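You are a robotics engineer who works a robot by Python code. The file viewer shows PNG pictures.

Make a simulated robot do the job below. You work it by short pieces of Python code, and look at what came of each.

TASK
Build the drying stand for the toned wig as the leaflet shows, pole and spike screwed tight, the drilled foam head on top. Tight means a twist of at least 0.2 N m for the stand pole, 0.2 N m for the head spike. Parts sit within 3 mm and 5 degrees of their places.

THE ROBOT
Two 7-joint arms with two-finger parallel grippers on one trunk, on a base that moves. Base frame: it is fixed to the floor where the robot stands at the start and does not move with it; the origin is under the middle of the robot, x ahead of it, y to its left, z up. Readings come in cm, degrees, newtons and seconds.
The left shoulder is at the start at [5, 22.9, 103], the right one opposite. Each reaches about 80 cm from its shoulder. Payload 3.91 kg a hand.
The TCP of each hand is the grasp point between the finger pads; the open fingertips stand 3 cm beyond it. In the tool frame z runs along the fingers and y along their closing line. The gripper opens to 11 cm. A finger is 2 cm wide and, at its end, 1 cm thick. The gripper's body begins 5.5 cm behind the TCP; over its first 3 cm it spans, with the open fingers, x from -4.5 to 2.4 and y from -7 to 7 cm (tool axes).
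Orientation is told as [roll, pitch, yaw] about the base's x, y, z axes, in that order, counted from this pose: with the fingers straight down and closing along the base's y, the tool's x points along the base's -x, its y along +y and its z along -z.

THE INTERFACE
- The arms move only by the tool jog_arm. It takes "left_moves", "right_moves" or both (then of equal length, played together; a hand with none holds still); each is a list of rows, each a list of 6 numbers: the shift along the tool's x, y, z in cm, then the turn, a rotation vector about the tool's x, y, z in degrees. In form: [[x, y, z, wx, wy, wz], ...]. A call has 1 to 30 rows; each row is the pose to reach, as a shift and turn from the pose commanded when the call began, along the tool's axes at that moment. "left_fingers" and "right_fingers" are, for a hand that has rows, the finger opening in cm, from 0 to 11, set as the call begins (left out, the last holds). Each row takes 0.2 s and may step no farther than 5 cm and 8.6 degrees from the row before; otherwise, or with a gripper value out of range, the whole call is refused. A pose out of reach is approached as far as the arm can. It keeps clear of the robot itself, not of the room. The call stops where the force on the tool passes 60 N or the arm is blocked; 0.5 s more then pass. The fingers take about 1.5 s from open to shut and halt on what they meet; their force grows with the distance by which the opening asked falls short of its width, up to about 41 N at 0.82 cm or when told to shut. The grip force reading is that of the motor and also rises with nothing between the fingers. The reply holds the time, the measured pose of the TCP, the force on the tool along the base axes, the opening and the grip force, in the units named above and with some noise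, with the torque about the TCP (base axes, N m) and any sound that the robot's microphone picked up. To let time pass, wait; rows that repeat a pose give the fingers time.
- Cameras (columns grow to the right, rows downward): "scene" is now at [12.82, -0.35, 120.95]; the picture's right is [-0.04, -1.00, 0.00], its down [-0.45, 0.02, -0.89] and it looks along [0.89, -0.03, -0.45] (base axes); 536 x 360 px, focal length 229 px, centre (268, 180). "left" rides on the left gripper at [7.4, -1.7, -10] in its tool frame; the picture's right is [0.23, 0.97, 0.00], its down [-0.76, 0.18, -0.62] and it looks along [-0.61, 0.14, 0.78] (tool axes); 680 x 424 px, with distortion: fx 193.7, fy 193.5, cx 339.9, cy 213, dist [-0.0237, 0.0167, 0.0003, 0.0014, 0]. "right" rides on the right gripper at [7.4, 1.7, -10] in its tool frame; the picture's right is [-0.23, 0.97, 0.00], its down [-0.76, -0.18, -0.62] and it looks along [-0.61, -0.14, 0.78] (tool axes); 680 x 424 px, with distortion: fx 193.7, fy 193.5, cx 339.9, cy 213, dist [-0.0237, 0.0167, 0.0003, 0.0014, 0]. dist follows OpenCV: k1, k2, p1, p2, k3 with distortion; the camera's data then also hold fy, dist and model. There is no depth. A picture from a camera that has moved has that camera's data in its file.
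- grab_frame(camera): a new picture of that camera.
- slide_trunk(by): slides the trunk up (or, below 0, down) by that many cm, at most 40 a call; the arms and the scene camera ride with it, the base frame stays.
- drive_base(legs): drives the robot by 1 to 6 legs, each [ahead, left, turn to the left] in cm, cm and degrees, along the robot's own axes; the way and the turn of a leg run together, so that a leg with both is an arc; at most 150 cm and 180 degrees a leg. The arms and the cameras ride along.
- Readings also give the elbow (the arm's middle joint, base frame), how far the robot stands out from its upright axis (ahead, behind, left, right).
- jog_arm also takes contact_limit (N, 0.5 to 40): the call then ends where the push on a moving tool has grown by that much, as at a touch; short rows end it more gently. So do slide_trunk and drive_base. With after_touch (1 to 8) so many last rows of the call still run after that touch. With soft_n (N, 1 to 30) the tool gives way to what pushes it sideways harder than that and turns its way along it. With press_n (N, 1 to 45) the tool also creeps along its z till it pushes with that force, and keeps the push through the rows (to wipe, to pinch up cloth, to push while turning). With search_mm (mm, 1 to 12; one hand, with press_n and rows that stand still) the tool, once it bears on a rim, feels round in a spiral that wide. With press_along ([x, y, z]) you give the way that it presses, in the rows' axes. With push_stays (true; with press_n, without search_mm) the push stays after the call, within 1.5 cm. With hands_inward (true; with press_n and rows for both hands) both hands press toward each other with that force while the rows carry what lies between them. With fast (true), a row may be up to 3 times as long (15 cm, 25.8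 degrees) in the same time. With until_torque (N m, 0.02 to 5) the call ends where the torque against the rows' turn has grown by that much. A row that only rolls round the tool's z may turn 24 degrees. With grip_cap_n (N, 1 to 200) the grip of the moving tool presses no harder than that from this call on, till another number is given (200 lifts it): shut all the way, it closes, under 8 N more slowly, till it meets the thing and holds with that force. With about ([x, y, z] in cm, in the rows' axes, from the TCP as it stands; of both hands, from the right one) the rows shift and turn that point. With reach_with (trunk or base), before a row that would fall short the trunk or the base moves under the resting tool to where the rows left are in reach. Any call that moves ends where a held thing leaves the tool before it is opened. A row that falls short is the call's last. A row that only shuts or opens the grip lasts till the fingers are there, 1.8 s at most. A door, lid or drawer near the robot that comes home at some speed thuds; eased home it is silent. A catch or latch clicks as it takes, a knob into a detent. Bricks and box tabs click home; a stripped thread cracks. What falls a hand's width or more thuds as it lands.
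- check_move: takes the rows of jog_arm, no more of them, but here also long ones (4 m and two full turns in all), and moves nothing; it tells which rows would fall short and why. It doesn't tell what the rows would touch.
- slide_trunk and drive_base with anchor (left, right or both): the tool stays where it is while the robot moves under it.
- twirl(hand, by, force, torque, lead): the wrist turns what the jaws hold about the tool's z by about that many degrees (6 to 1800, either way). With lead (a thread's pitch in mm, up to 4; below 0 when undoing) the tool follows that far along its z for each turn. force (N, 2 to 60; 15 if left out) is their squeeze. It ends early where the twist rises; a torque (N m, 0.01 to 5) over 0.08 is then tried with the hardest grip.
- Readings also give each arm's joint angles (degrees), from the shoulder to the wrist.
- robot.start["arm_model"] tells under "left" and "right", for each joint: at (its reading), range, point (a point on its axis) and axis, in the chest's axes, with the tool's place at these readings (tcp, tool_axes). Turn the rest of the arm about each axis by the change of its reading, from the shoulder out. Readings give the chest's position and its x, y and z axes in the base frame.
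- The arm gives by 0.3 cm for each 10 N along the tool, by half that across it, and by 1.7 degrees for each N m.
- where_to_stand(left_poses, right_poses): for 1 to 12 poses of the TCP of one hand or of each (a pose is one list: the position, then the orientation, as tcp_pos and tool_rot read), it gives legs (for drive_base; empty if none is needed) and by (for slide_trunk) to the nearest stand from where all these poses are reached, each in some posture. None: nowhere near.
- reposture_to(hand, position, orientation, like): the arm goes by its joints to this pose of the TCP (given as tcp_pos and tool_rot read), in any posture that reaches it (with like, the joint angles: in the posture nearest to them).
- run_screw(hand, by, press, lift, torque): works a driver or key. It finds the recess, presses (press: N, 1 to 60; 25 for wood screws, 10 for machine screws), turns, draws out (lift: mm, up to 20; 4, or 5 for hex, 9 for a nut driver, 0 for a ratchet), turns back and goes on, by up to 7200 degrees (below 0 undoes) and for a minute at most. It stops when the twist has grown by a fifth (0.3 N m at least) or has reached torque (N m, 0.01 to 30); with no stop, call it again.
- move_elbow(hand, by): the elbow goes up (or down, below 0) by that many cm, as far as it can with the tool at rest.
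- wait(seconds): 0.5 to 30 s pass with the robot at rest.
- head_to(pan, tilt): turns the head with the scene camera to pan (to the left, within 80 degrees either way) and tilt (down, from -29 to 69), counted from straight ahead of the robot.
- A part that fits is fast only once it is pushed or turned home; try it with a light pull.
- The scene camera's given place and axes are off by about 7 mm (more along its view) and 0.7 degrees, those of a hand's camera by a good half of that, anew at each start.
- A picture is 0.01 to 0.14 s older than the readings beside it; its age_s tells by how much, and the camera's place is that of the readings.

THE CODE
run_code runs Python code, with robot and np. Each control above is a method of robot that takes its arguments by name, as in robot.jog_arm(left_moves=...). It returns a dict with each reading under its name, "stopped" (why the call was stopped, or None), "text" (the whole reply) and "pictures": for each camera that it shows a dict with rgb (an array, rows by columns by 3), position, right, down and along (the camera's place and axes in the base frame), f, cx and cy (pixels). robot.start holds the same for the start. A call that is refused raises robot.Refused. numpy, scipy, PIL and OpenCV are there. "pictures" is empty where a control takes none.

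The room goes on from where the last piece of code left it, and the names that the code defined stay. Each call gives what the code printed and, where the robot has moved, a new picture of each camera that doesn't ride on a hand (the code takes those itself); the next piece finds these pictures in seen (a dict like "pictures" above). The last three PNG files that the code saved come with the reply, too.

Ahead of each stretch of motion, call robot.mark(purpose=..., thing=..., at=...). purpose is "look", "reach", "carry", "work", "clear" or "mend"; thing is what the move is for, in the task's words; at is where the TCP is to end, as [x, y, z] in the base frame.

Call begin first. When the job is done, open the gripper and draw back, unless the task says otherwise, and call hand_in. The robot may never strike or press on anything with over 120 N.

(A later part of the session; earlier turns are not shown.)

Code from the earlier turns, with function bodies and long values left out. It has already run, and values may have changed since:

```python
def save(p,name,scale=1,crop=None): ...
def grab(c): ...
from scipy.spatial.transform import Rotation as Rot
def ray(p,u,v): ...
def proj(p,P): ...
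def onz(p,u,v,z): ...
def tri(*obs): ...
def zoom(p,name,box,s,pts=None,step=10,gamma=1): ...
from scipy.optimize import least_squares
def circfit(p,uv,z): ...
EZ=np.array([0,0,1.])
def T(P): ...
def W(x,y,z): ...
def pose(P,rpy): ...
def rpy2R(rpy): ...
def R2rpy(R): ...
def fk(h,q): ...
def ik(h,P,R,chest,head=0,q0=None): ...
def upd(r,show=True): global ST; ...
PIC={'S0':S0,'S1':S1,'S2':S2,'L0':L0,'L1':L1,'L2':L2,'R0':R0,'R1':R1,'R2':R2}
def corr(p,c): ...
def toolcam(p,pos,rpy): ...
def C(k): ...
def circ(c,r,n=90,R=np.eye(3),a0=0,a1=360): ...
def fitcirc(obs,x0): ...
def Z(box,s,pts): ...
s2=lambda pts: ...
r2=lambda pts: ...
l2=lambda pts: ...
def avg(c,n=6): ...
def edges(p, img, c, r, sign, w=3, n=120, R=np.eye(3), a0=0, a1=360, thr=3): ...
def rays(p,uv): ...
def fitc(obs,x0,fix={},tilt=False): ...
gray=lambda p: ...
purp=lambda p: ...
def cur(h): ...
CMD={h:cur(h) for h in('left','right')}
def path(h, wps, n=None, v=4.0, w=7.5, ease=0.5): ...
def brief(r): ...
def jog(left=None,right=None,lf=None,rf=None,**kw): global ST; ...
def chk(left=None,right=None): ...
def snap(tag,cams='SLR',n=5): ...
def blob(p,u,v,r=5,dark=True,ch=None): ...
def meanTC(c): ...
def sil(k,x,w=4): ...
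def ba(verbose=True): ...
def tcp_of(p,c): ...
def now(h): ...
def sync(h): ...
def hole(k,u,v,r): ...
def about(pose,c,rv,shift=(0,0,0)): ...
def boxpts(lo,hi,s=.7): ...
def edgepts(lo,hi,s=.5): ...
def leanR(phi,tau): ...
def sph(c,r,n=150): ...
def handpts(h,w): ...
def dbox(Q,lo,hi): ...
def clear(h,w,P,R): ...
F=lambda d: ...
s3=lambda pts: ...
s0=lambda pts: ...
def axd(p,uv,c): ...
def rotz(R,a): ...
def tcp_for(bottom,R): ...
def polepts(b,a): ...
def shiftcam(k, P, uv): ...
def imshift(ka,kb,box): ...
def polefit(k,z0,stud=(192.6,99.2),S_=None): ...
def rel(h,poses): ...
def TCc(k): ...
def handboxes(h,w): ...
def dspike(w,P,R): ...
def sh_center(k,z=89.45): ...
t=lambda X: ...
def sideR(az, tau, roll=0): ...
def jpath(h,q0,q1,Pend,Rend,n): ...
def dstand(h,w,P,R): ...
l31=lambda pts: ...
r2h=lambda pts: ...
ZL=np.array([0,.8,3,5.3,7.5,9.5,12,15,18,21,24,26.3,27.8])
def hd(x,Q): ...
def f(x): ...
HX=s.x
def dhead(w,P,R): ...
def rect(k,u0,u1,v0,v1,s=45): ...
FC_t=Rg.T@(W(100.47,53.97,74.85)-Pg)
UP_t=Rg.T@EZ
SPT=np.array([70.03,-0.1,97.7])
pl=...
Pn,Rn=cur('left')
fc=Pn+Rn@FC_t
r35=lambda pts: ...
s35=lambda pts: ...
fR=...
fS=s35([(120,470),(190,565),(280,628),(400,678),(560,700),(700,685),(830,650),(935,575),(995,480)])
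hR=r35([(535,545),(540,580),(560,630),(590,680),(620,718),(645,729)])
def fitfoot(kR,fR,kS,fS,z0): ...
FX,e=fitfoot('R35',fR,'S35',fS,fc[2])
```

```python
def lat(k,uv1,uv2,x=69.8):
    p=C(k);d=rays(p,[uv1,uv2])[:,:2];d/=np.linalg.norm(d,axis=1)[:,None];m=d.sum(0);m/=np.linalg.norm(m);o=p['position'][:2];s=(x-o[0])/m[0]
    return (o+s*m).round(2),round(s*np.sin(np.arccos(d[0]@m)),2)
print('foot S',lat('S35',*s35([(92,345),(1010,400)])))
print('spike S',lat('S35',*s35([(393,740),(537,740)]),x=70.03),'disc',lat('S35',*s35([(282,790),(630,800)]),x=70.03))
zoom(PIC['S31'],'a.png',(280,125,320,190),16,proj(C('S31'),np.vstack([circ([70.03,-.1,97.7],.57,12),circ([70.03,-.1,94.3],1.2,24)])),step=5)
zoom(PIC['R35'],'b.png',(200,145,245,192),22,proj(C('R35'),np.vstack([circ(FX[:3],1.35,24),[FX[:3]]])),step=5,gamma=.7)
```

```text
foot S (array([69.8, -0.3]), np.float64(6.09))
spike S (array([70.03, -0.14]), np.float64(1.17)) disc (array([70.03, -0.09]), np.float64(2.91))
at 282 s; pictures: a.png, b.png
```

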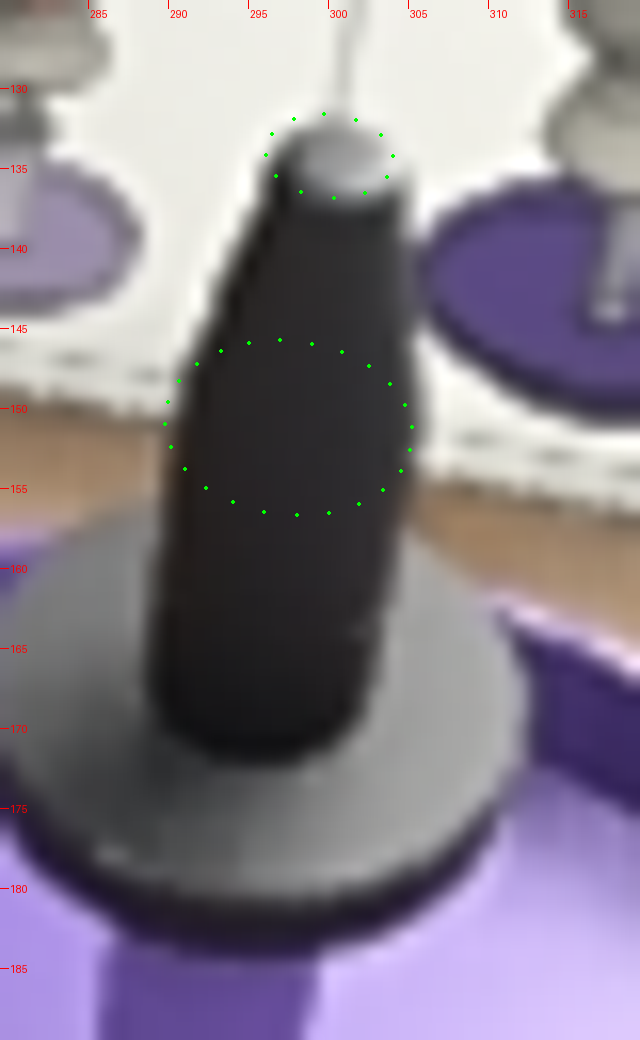

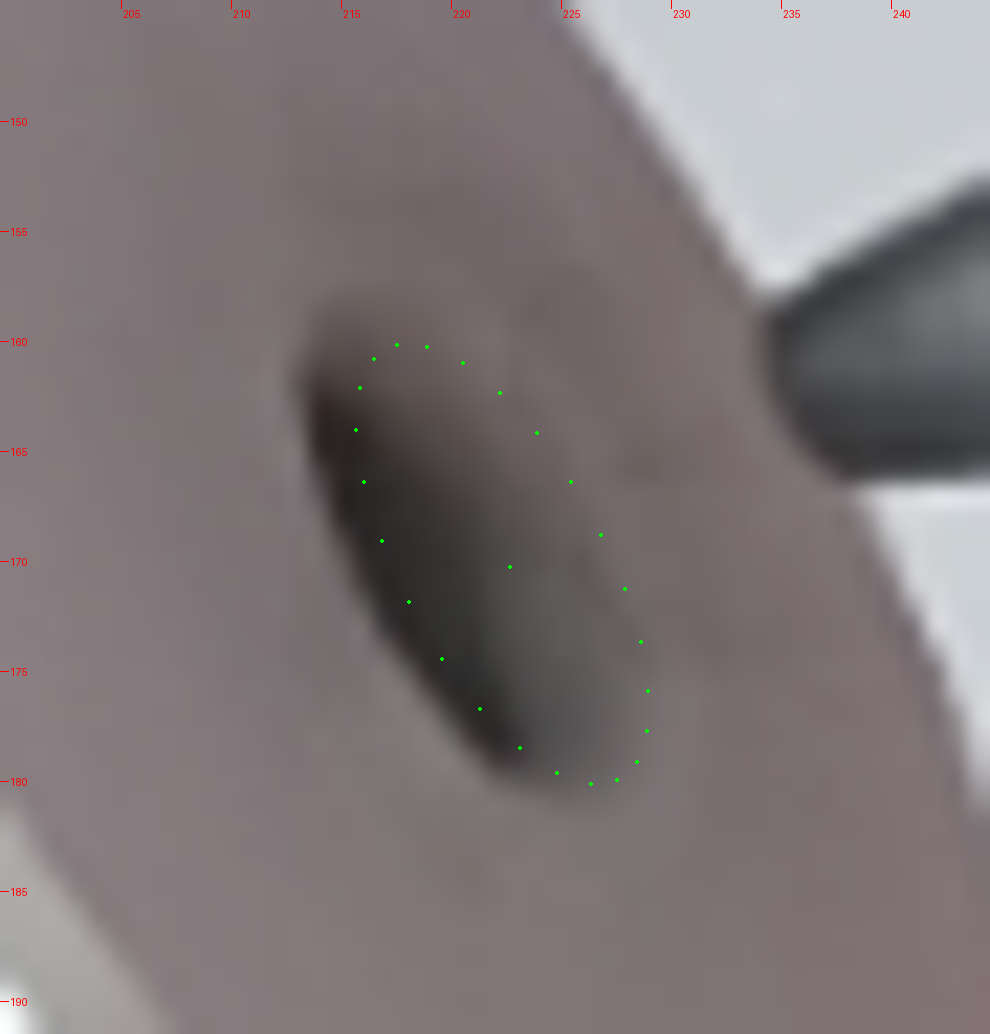

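```python
A=about(CMD['left'],FX[:3],[-.3,-.5,0],[.35,.25,-1.0])
rows=[A]+[(A[0]-EZ*z,A[1]) for z in np.r_[np.arange(.5,7.6,.5),7.8,8.1,8.4,8.7]]
r=jog(left=rows,contact_limit=5)
snap('36');zoom(PIC['R36'],'r.png',(120,70,400,260),5);zoom(PIC['S36'],'s.png',(200,0,420,270),4)
Pn,Rn=cur('left');print(Pn+Rn@FC_t)
```

```text
t=287.4 stopped=stopped in row 20 (left hand): the force on the tool changed by as much as was asked; the commanded pose now lies on the row's line, as far along as the tool got
l P[70.46, 0.97, 96.62] rpy[-4.8, 84.3, 68.8] F[0.2, -2.2, 0.8] T[-0.01, 0.01, 0.0] w9.98 f16.9 q[54.6, 34.3, -59.2, 107.7, -48.2, 49.0, -63.5] el[60.33, 44.18, 91.03]
r P[69.78, -16.42, 86.38] rpy[-78.1, 0.0, 179.8] F[0.5, -0.2, -0.6] T[0.01, -0.02, -0.01] w3.81 f0.0 q[36.8, 77.6, -58.8, 108.2, -20.6, 57.7, -12.4] el[44.01, -47.97, 99.43]
chest [33.28, 4.98, 105.59] left joints allow a turn about the tool's z of: [120.0, -310.0] | stopped in row 20 (left hand): the force on the tool changed by as much as was asked; the commanded pose now lies on the row's line, as far along as the tool got
[70.21934733  0.1817934  90.70681675]
at 287 s; pictures: scene, r.png, s.png
```

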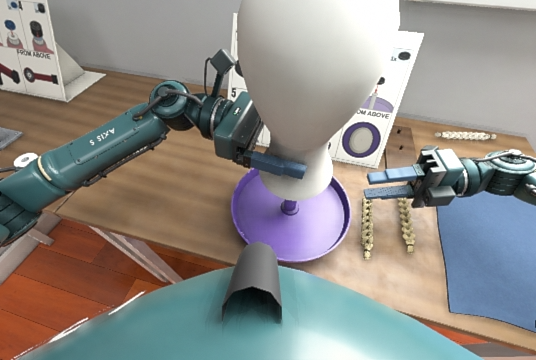

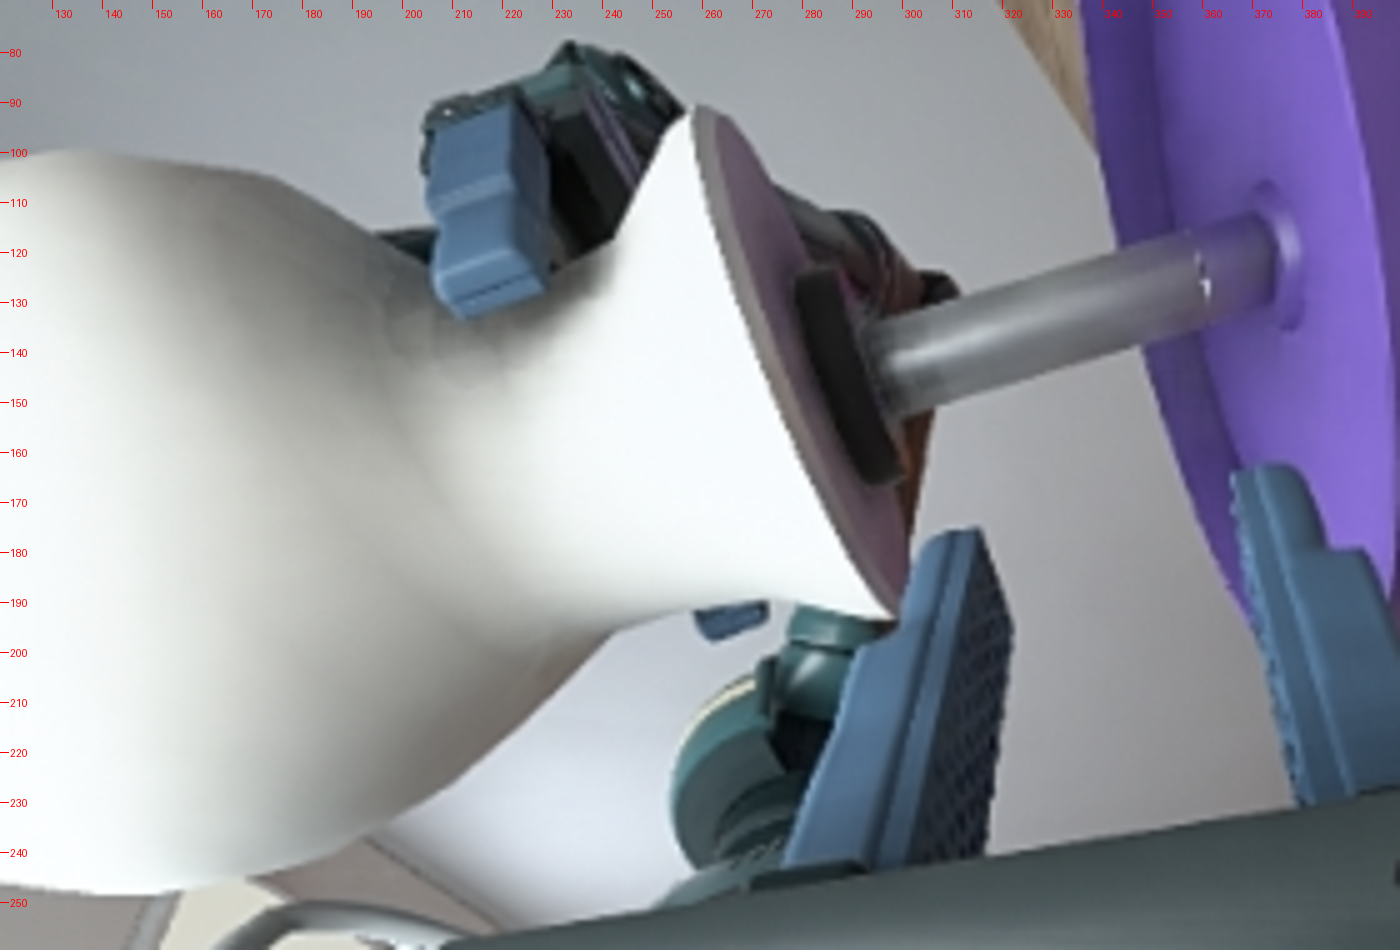

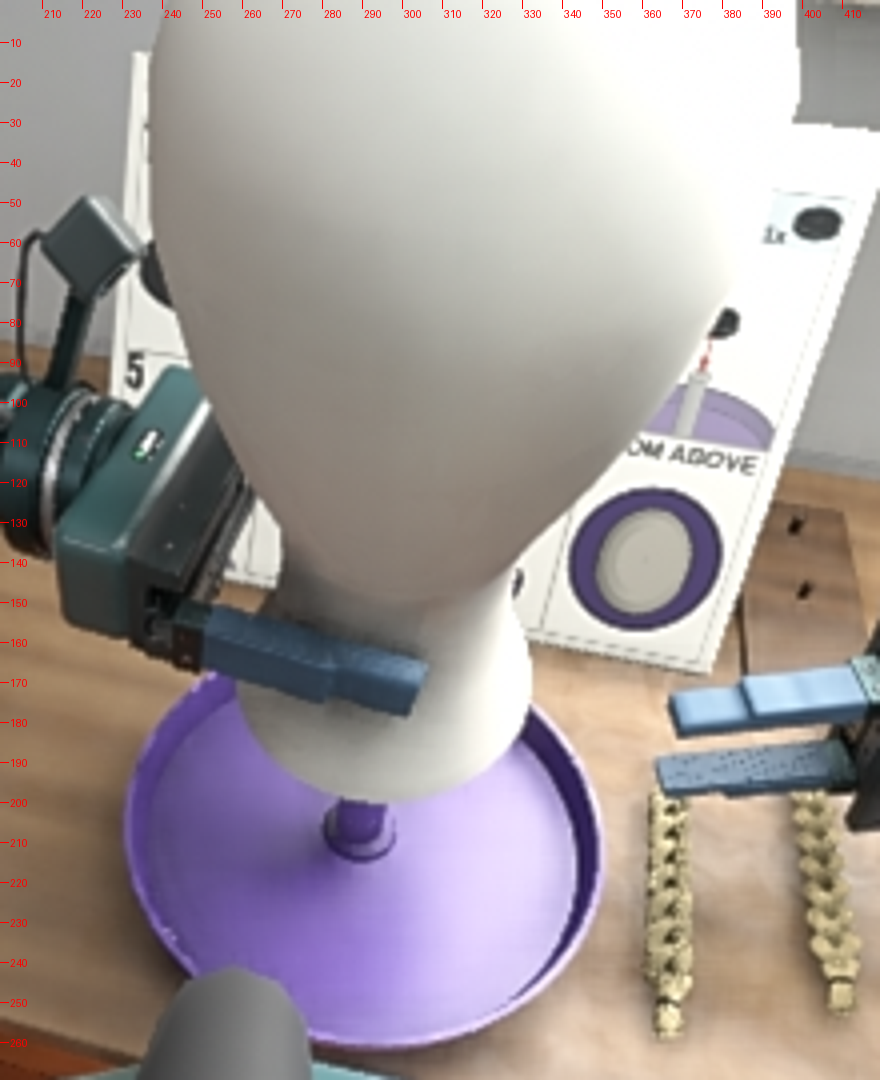

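```python
zoom(PIC['R36'],'a.png',(240,80,330,205),10,gamma=.75);zoom(PIC['S36'],'b.png',(245,150,345,225),12)
print(np.mean([robot.grab_frame(camera='scene')['pictures']['scene']['position']],0))
```

```text
[ 44.16   5.01 119.51]
at 287 s; pictures: a.png, b.png
```

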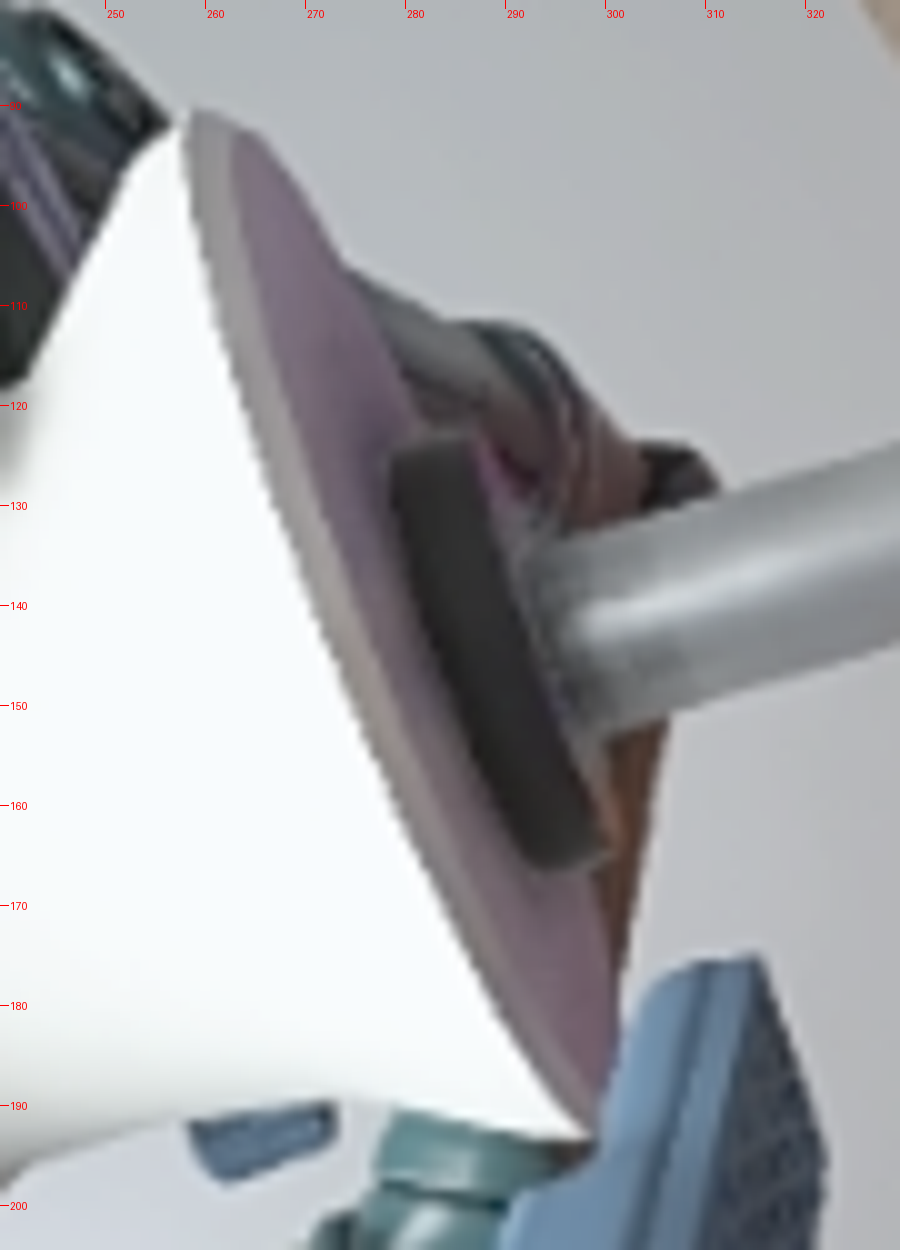

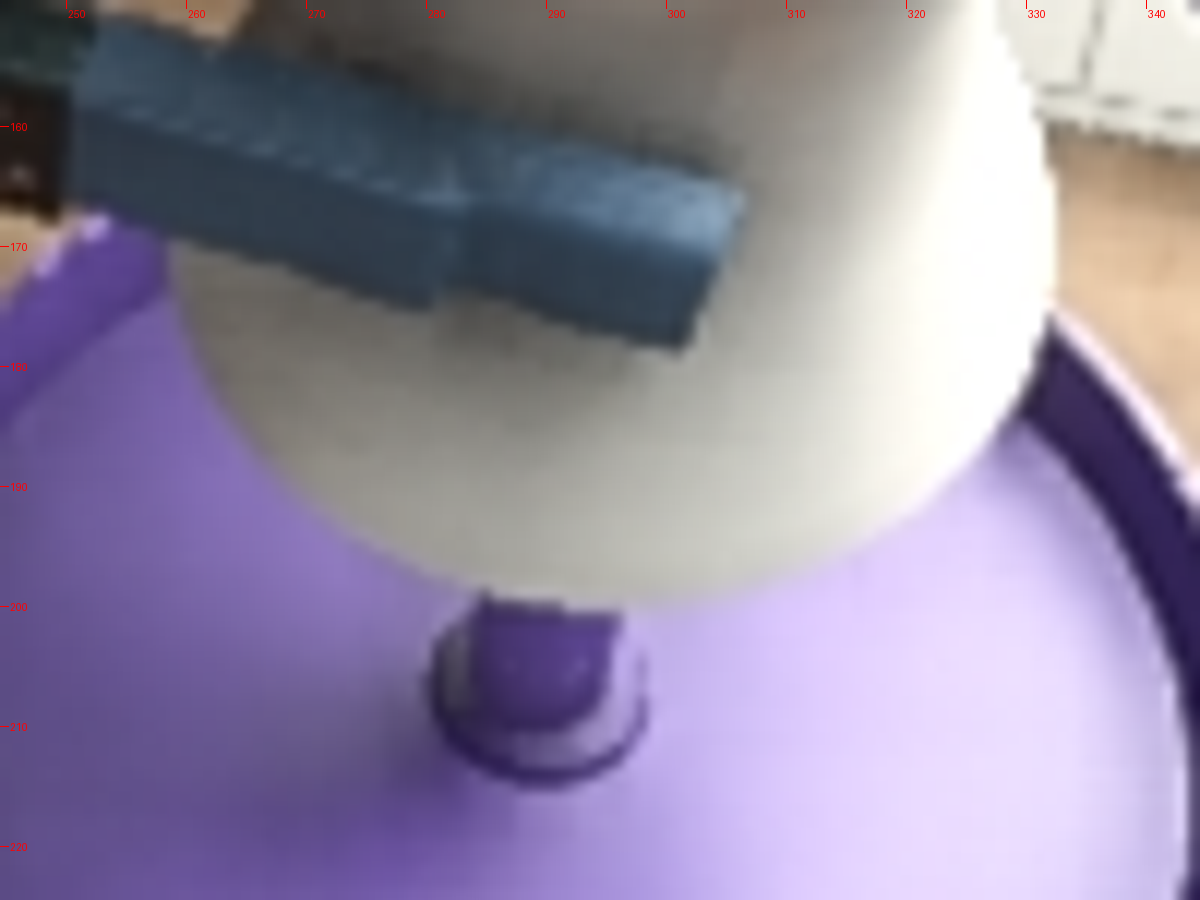

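```python
r36=lambda pts:Z((240,80),10,pts); s36=lambda pts:Z((245,150),12,pts)
print('foot S',lat('S36',*s36([(168,250),(1059,255)]),x=70.03),' (disc was y=-0.09, spike -0.14)')
def latR(k,uv1,uv2,y=-.1):
    p=C(k);d=rays(p,[uv1,uv2])[:,:2];d/=np.linalg.norm(d,axis=1)[:,None];m=d.sum(0);m/=np.linalg.norm(m);o=p['position'][:2];s=(y-o[1])/m[1]
    return (o+s*m).round(2),round(s*np.sin(np.arccos(d[0]@m)),2)
print('foot R',latR('R36',*r36([(193,108),(592,1141)])),'disc R',latR('R36',*r36([(430,434),(560,871)])),'pole R',latR('R36',*r36([(600,535),(640,725)])))
fR=r36([(232,145),(238,220),(270,350),(320,490),(385,660),(450,815),(510,945),(560,1040),(600,1095),(620,1020),(608,930),(415,410),(345,265),(290,170),(250,132)])
fS=s36([(205,380),(270,475),(370,550),(480,592),(630,610),(780,590),(900,528),(1000,440),(1045,345)])
F2,e=fitfoot('R36',fR,'S36',fS,90.65);print(F2.round(2),e)
print('disc top R',fitc([(C('R36'),r36([(390,470),(398,550),(430,660),(470,760),(505,830),(535,866)]))],[70,-.1,90.6,2.85],fix={0:70.03,1:-.1,3:2.85}))
```

```text
foot S (array([ 7.003e+01, -2.000e-02]), np.float64(6.09))  (disc was y=-0.09, spike -0.14)
foot R (array([70.31, -0.1 ]), np.float64(6.56)) disc R (array([70.15, -0.1 ]), np.float64(2.82)) pole R (array([70.06, -0.1 ]), np.float64(1.21))
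[ 7.003e+01 -3.700e-01  9.071e+01  6.200e-01 -4.000e-02 -3.157e+01
  6.890e+00  6.010e+00] 0.0831458737160137
disc top R (array([70.03, -0.1 , 90.94,  2.85,  0.  ,  0.  ]), np.float64(0.782))
at 287 s; pictures: none, as the robot has not moved
```

```python
CMD['left']=cur('left');CMD['right']=cur('right')
Pc,Rc=CMD['left'];hb=Rc[:,2].copy();hb[2]=0;hb/=np.linalg.norm(hb)
end=Pc-hb*15+EZ*.8
pl=[(Pc,Rc)]*3+path('left',[(Pc-hb*5+EZ*.15,Rc),(end,Rc)],n=8)
Pr,Rr=CMD['right'];pr=[(Pr,Rr)]*3+path('right',[(Pr+[0,-7,2.5],Rr)],n=8)
chk(left=pl,right=pr)
robot.mark(purpose='clear',thing='foam head',at=end.tolist())
r=jog(left=pl,right=pr,lf=11)
snap('37');save(PIC['R37'],'r.png',2.2);save(PIC['S37'],'s.png',2.5);save(PIC['L37'],'l.png',2)
```

```text
every row is in reach
t=290.3 stopped=None
l P[74.65, 15.6, 97.46] rpy[-4.8, 84.4, 69.0] F[-0.7, 0.3, 0.2] T[0.0, -0.05, -0.03] w11.01 f0.1 q[49.7, 48.1, -45.8, 99.1, -35.6, 71.0, -72.9] el[55.67, 50.21, 92.46]
r P[69.82, -23.47, 88.87] rpy[-78.0, 0.3, 179.7] F[-0.2, 0.0, -0.4] T[0.0, -0.02, 0.0] w3.81 f0.0 q[36.6, 84.5, -56.2, 101.6, -15.2, 70.0, -15.2] el[41.87, -48.64, 102.52]
chest [33.2, 5.01, 105.49] left joints allow a turn about the tool's z of: [120.0, -300.0] | right joints allow a turn about the tool's z of: [190.0, -160.0]
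at 290 s; pictures: scene, r.png, s.png, l.png
```

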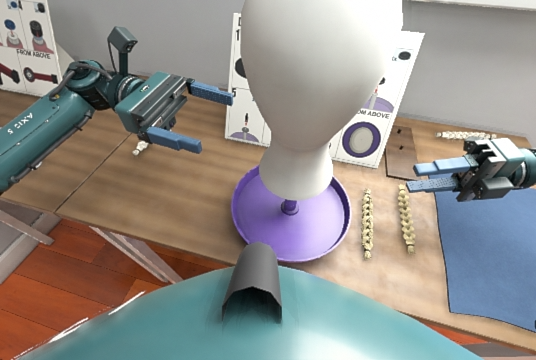

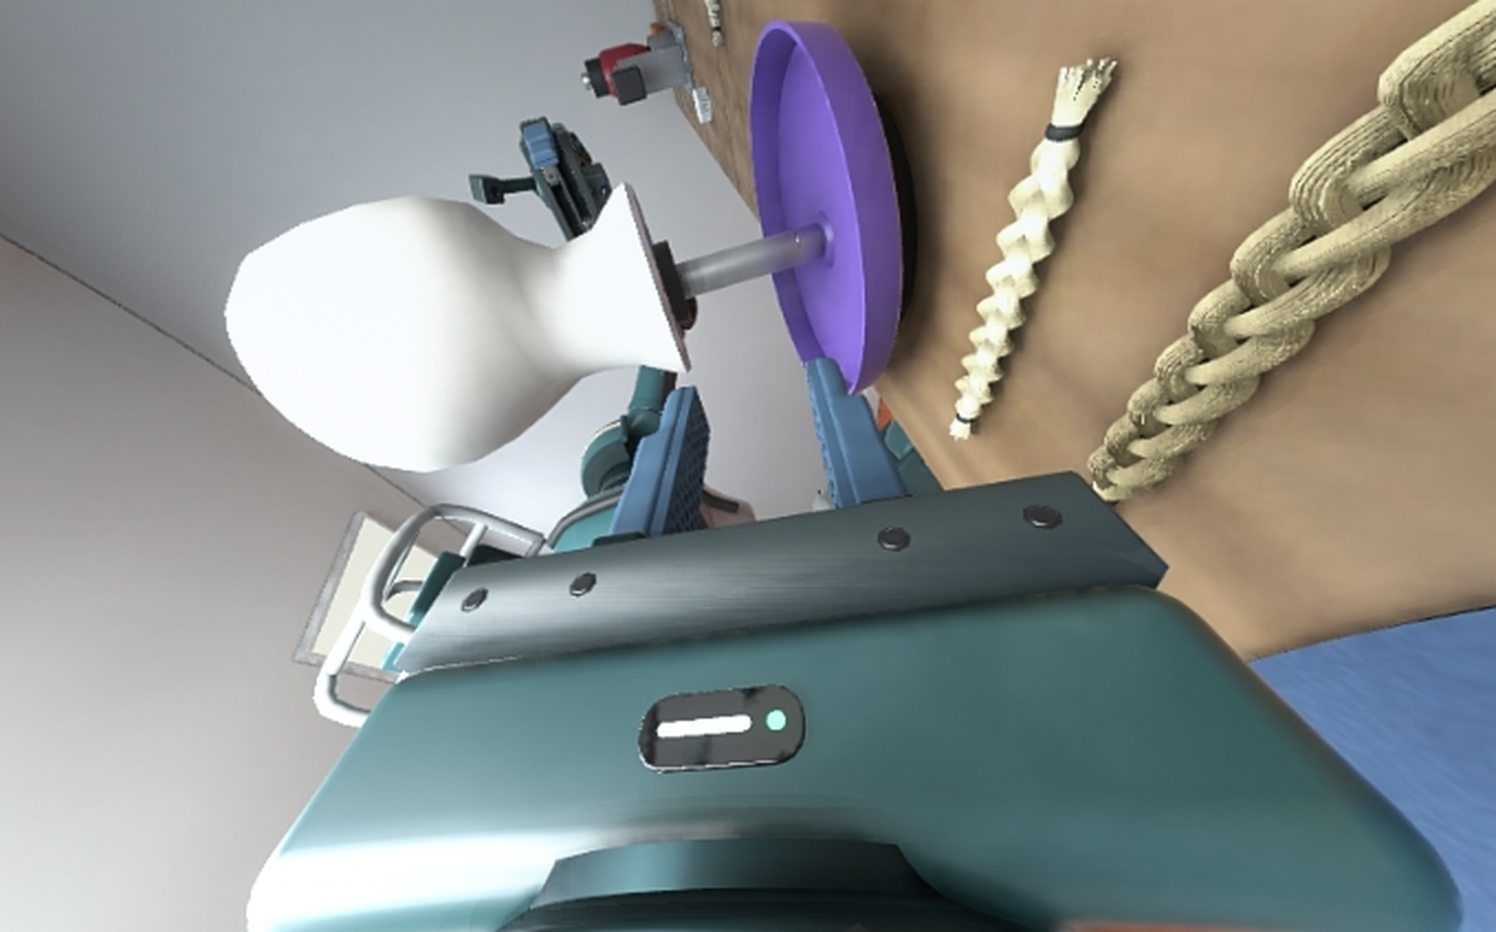

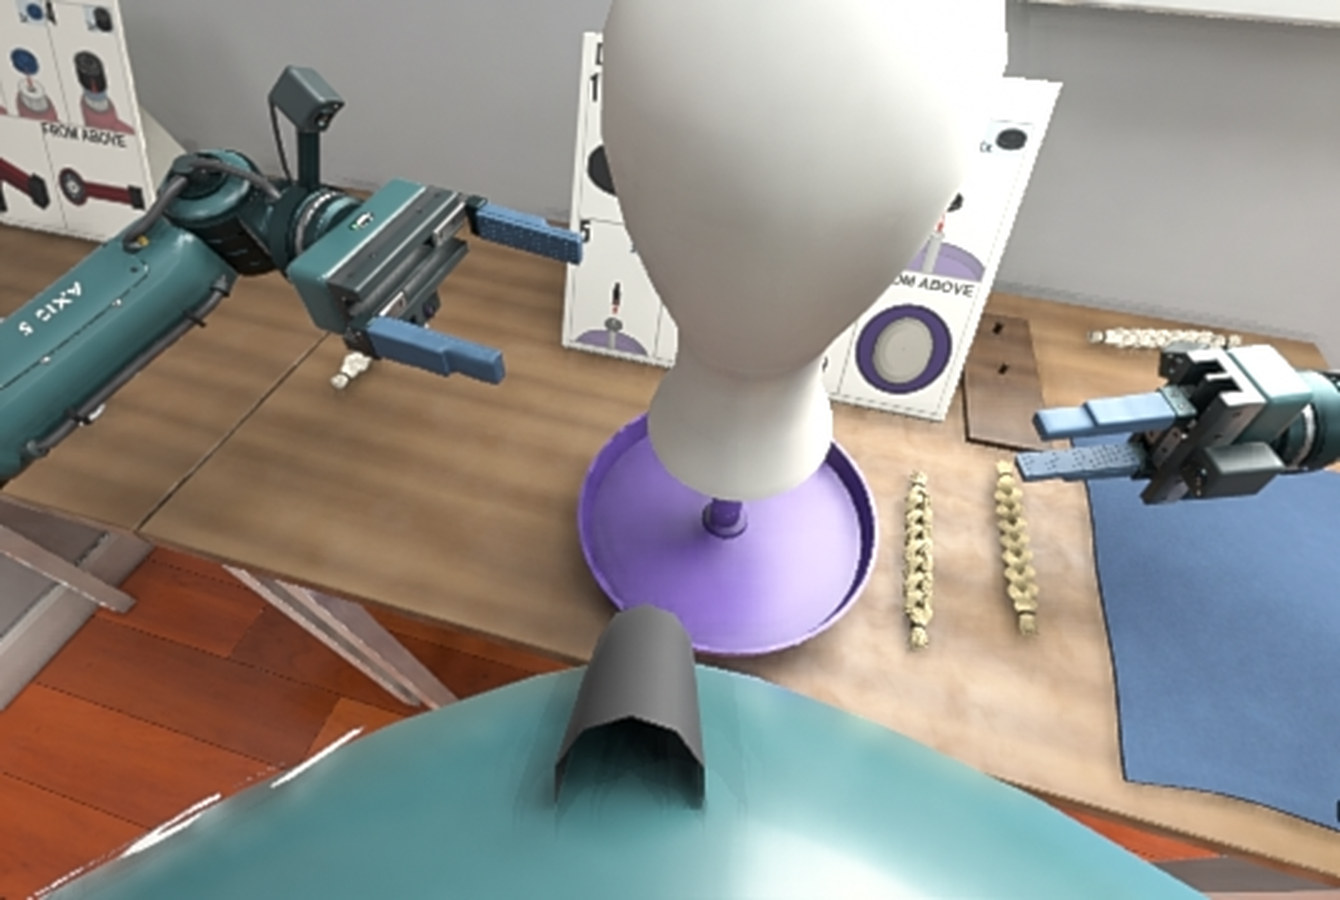

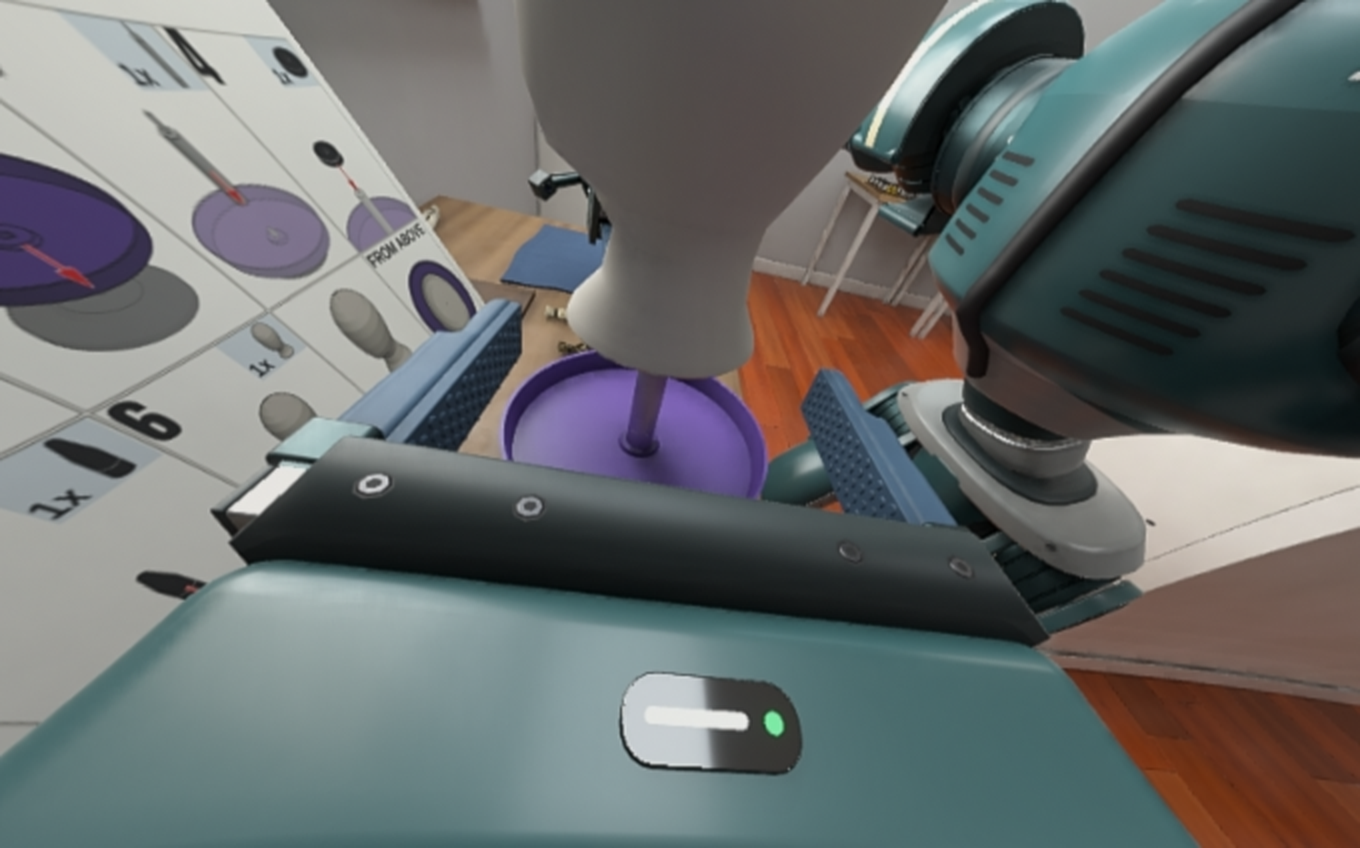

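```python
def overlay(k): 
    R=Rot.from_euler('z',-15,degrees=True).as_matrix();a=np.radians(np.arange(0,360,8))
    el=np.stack([6.7*np.cos(a),5.9*np.sin(a),0*a],1)@R.T+[70.05,-.1,90.63]
    return proj(C(k),np.vstack([el,circ([70.05,-.1,89.45],2.85,24),[[70.05,-.1,z] for z in np.arange(78.5,119,1.5)]]))
zoom(PIC['R37'],'a.png',(90,0,430,230),5,overlay('R37'));zoom(PIC['R37'],'b.png',(265,75,335,180),11,gamma=.75);zoom(PIC['S37'],'c.png',(220,0,420,270),4,overlay('S37'))
print(imshift('S36','S37',(310,150,340,200)))
```

```text
[ 0.24528676 -0.10845846]
at 290 s; pictures: a.png, b.png, c.png
```

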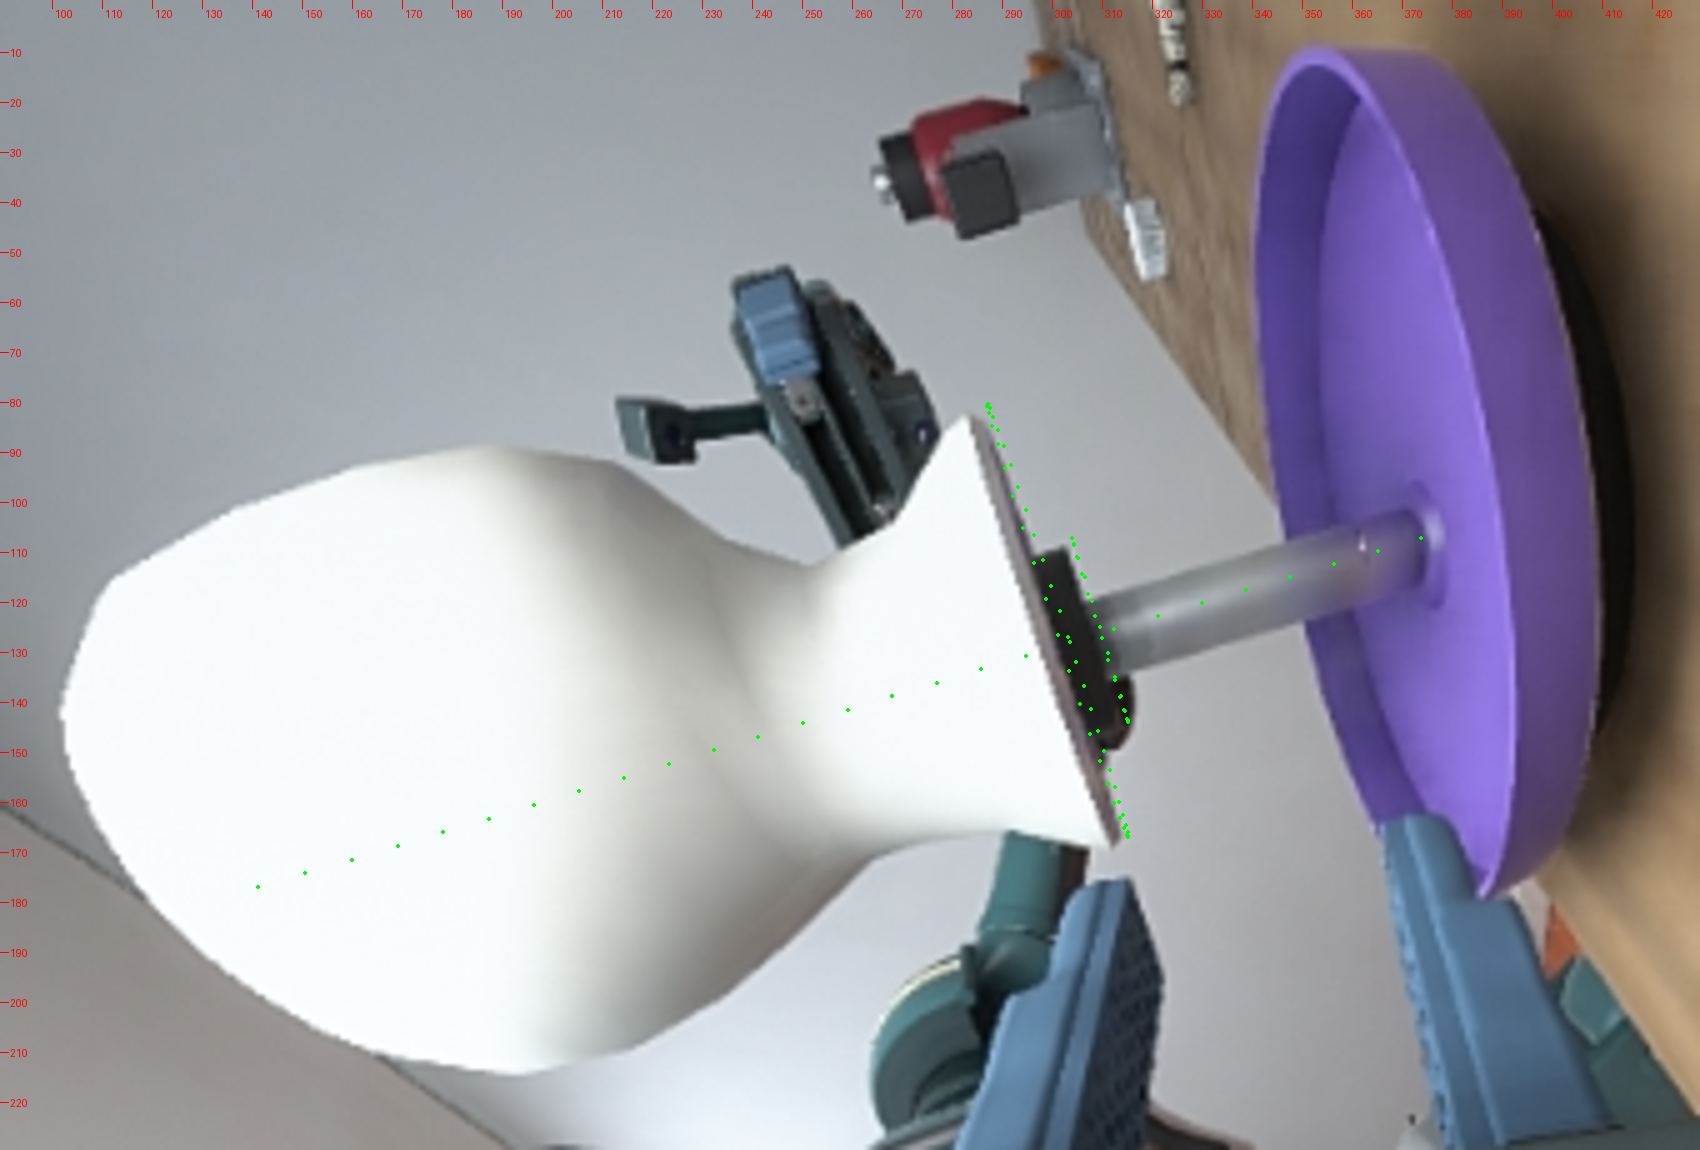

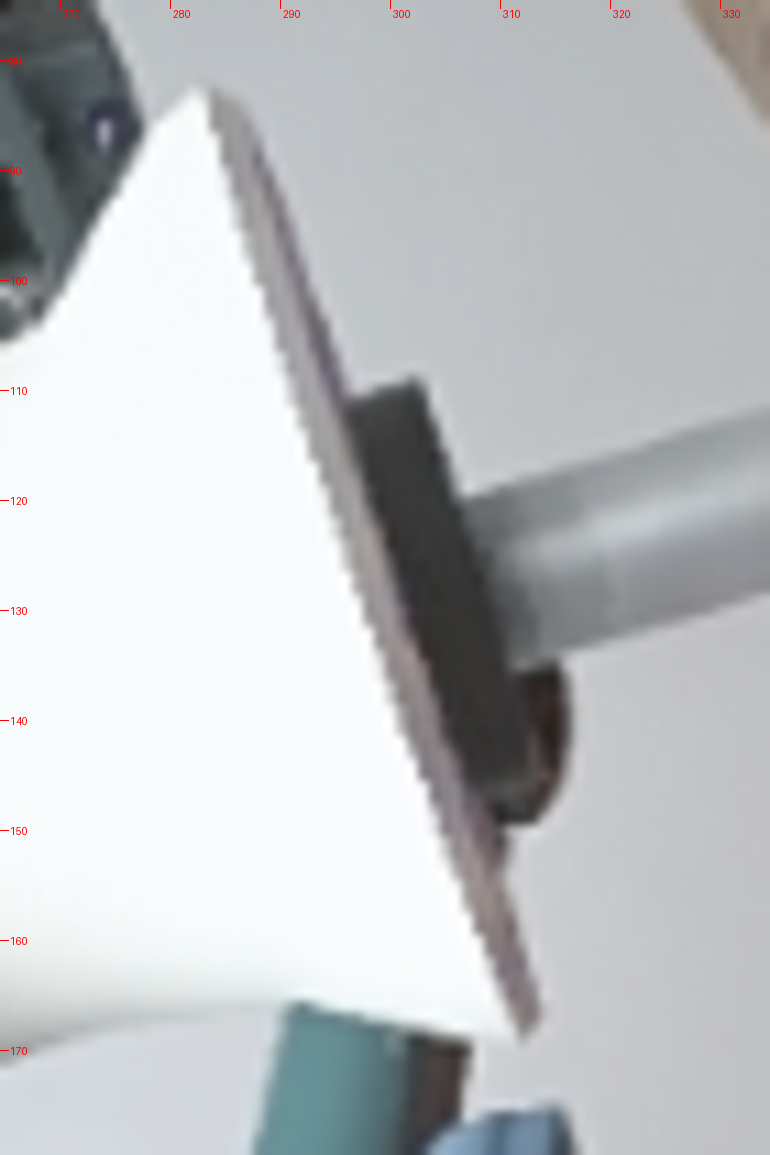

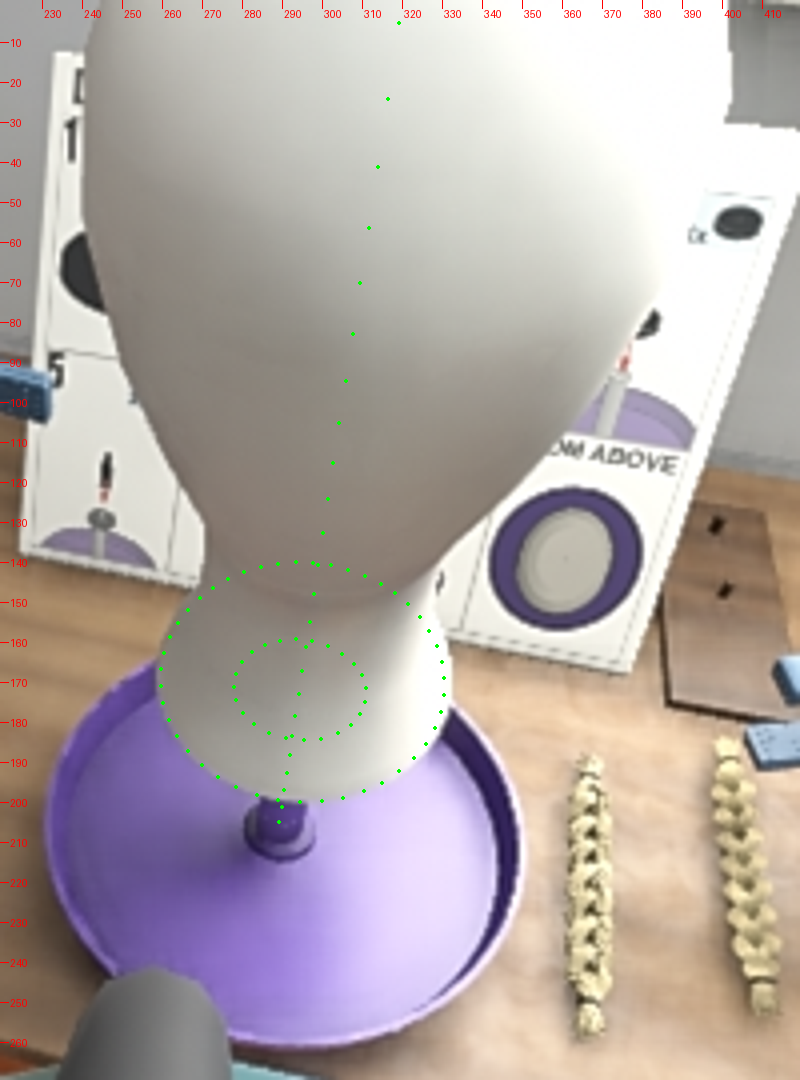

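```python
a,b_,oy=HX[3:].reshape(3,-1);an=np.radians(np.arange(0,360,6));pts=[]
fdir=np.array([np.cos(np.radians(-14)),np.sin(np.radians(-14)),0]);sdir=np.cross(EZ,fdir)
for h,A_,B_,O_ in zip(ZL,a,b_,oy):pts.append(np.array([70.05,-.1,90.63+h])+np.outer(A_*np.cos(an)+O_,fdir)+np.outer(B_*np.sin(an),sdir))
pts=np.vstack(pts)
zoom(PIC['R37'],'a.png',(80,50,340,230),6,proj(C('R37'),pts));zoom(PIC['S37'],'b.png',(220,0,420,220),5,proj(C('S37'),pts))
```

```text
at 290 s; pictures: a.png, b.png
```

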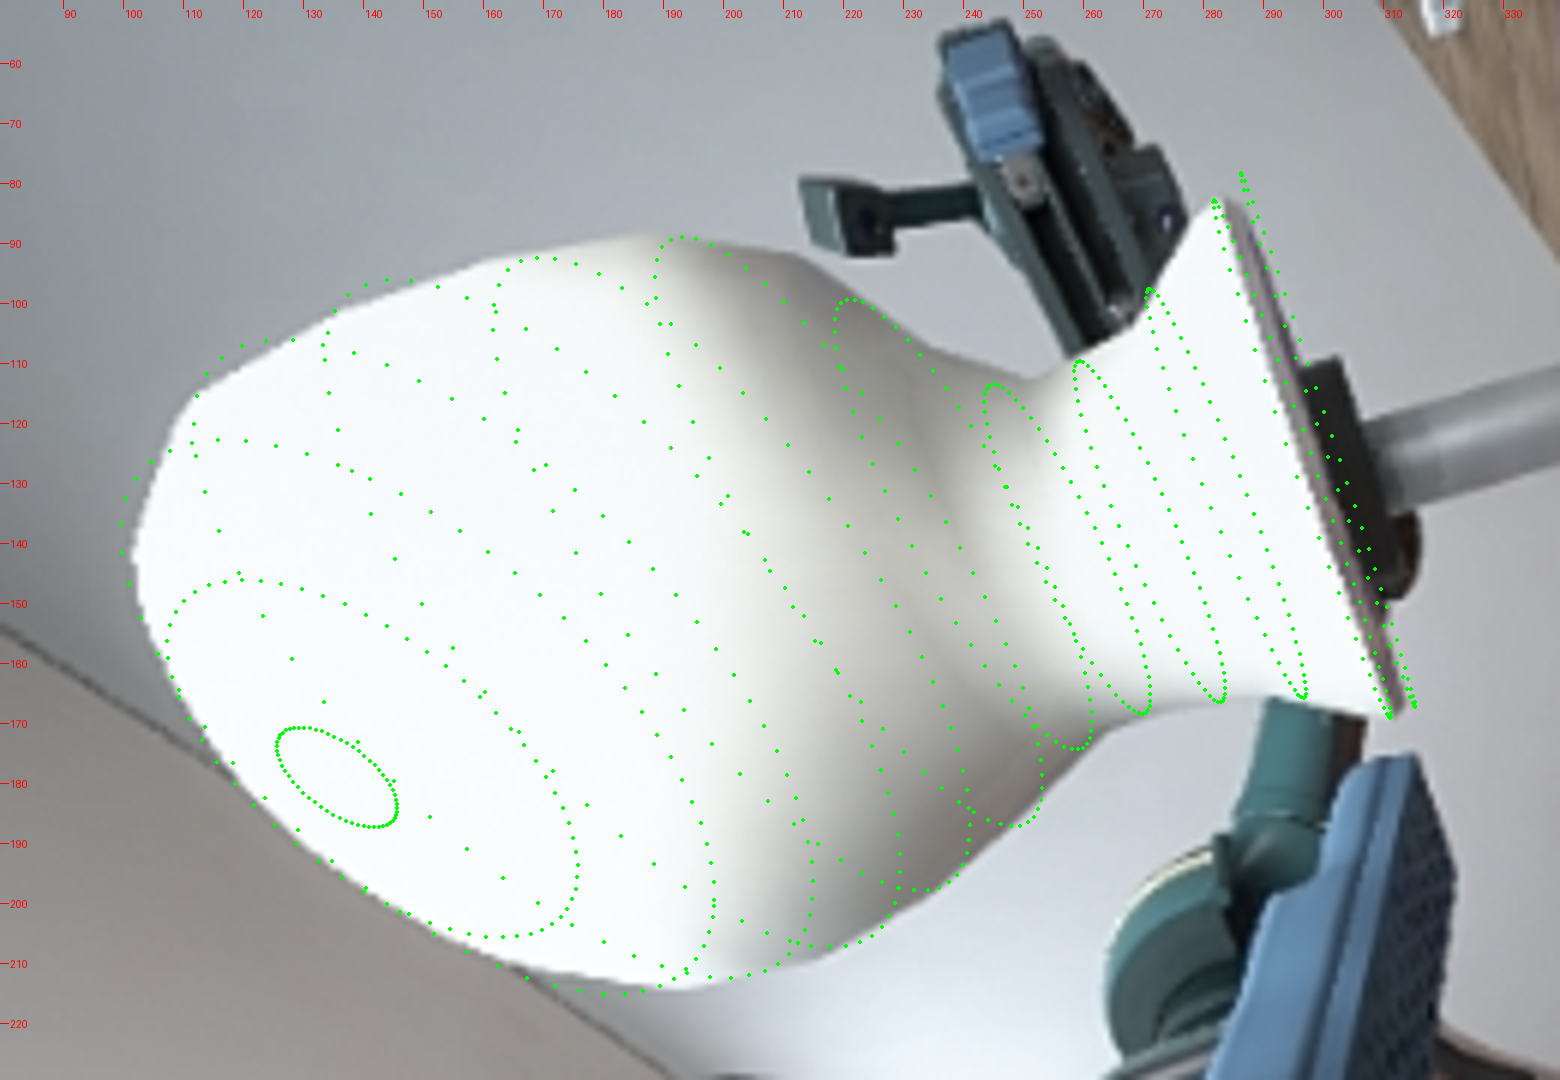

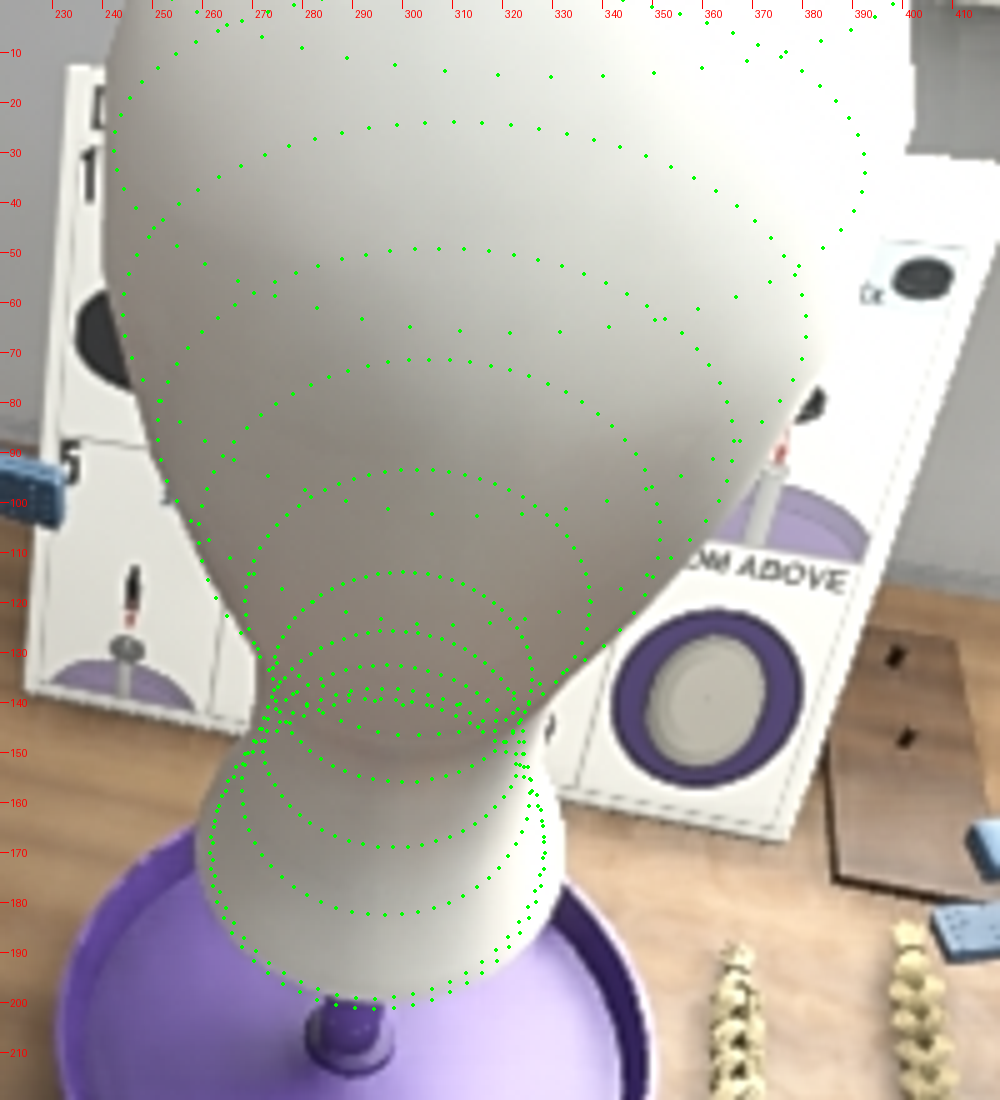

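```python
from PIL import Image
import os, glob
for cam in ["scene","left","right"]:
    r = robot.grab_frame(camera=cam)
    p = r["pictures"][cam] if "pictures" in r else r
    im = Image.fromarray(np.asarray(p["rgb"]).astype(np.uint8))
    im = im.resize((im.width*2, im.height*2), Image.LANCZOS)
    im.save(f"final_{cam}.png")
    print(cam, p["position"], p["along"])
print(r.get("text"))
print(os.getcwd())
print(sorted(glob.glob("*.png"), key=os.path.getmtime))
```

```text
scene [ 44.16   5.03 119.46] [ 0.6166  0.     -0.7873]
left [ 78.74  23.79 105.88] [-0.333  -0.6513 -0.6818]
right [ 76.95 -33.63  89.47] [-0.6031  0.7972 -0.0267]
taken
/workdir/runs/start0
['r.png', 's.png', 'l.png', 'c.png', 'a.png', 'b.png', 'final_scene.png', 'final_left.png', 'final_right.png']
at 290 s; pictures: final_scene.png, final_left.png, final_right.png
```

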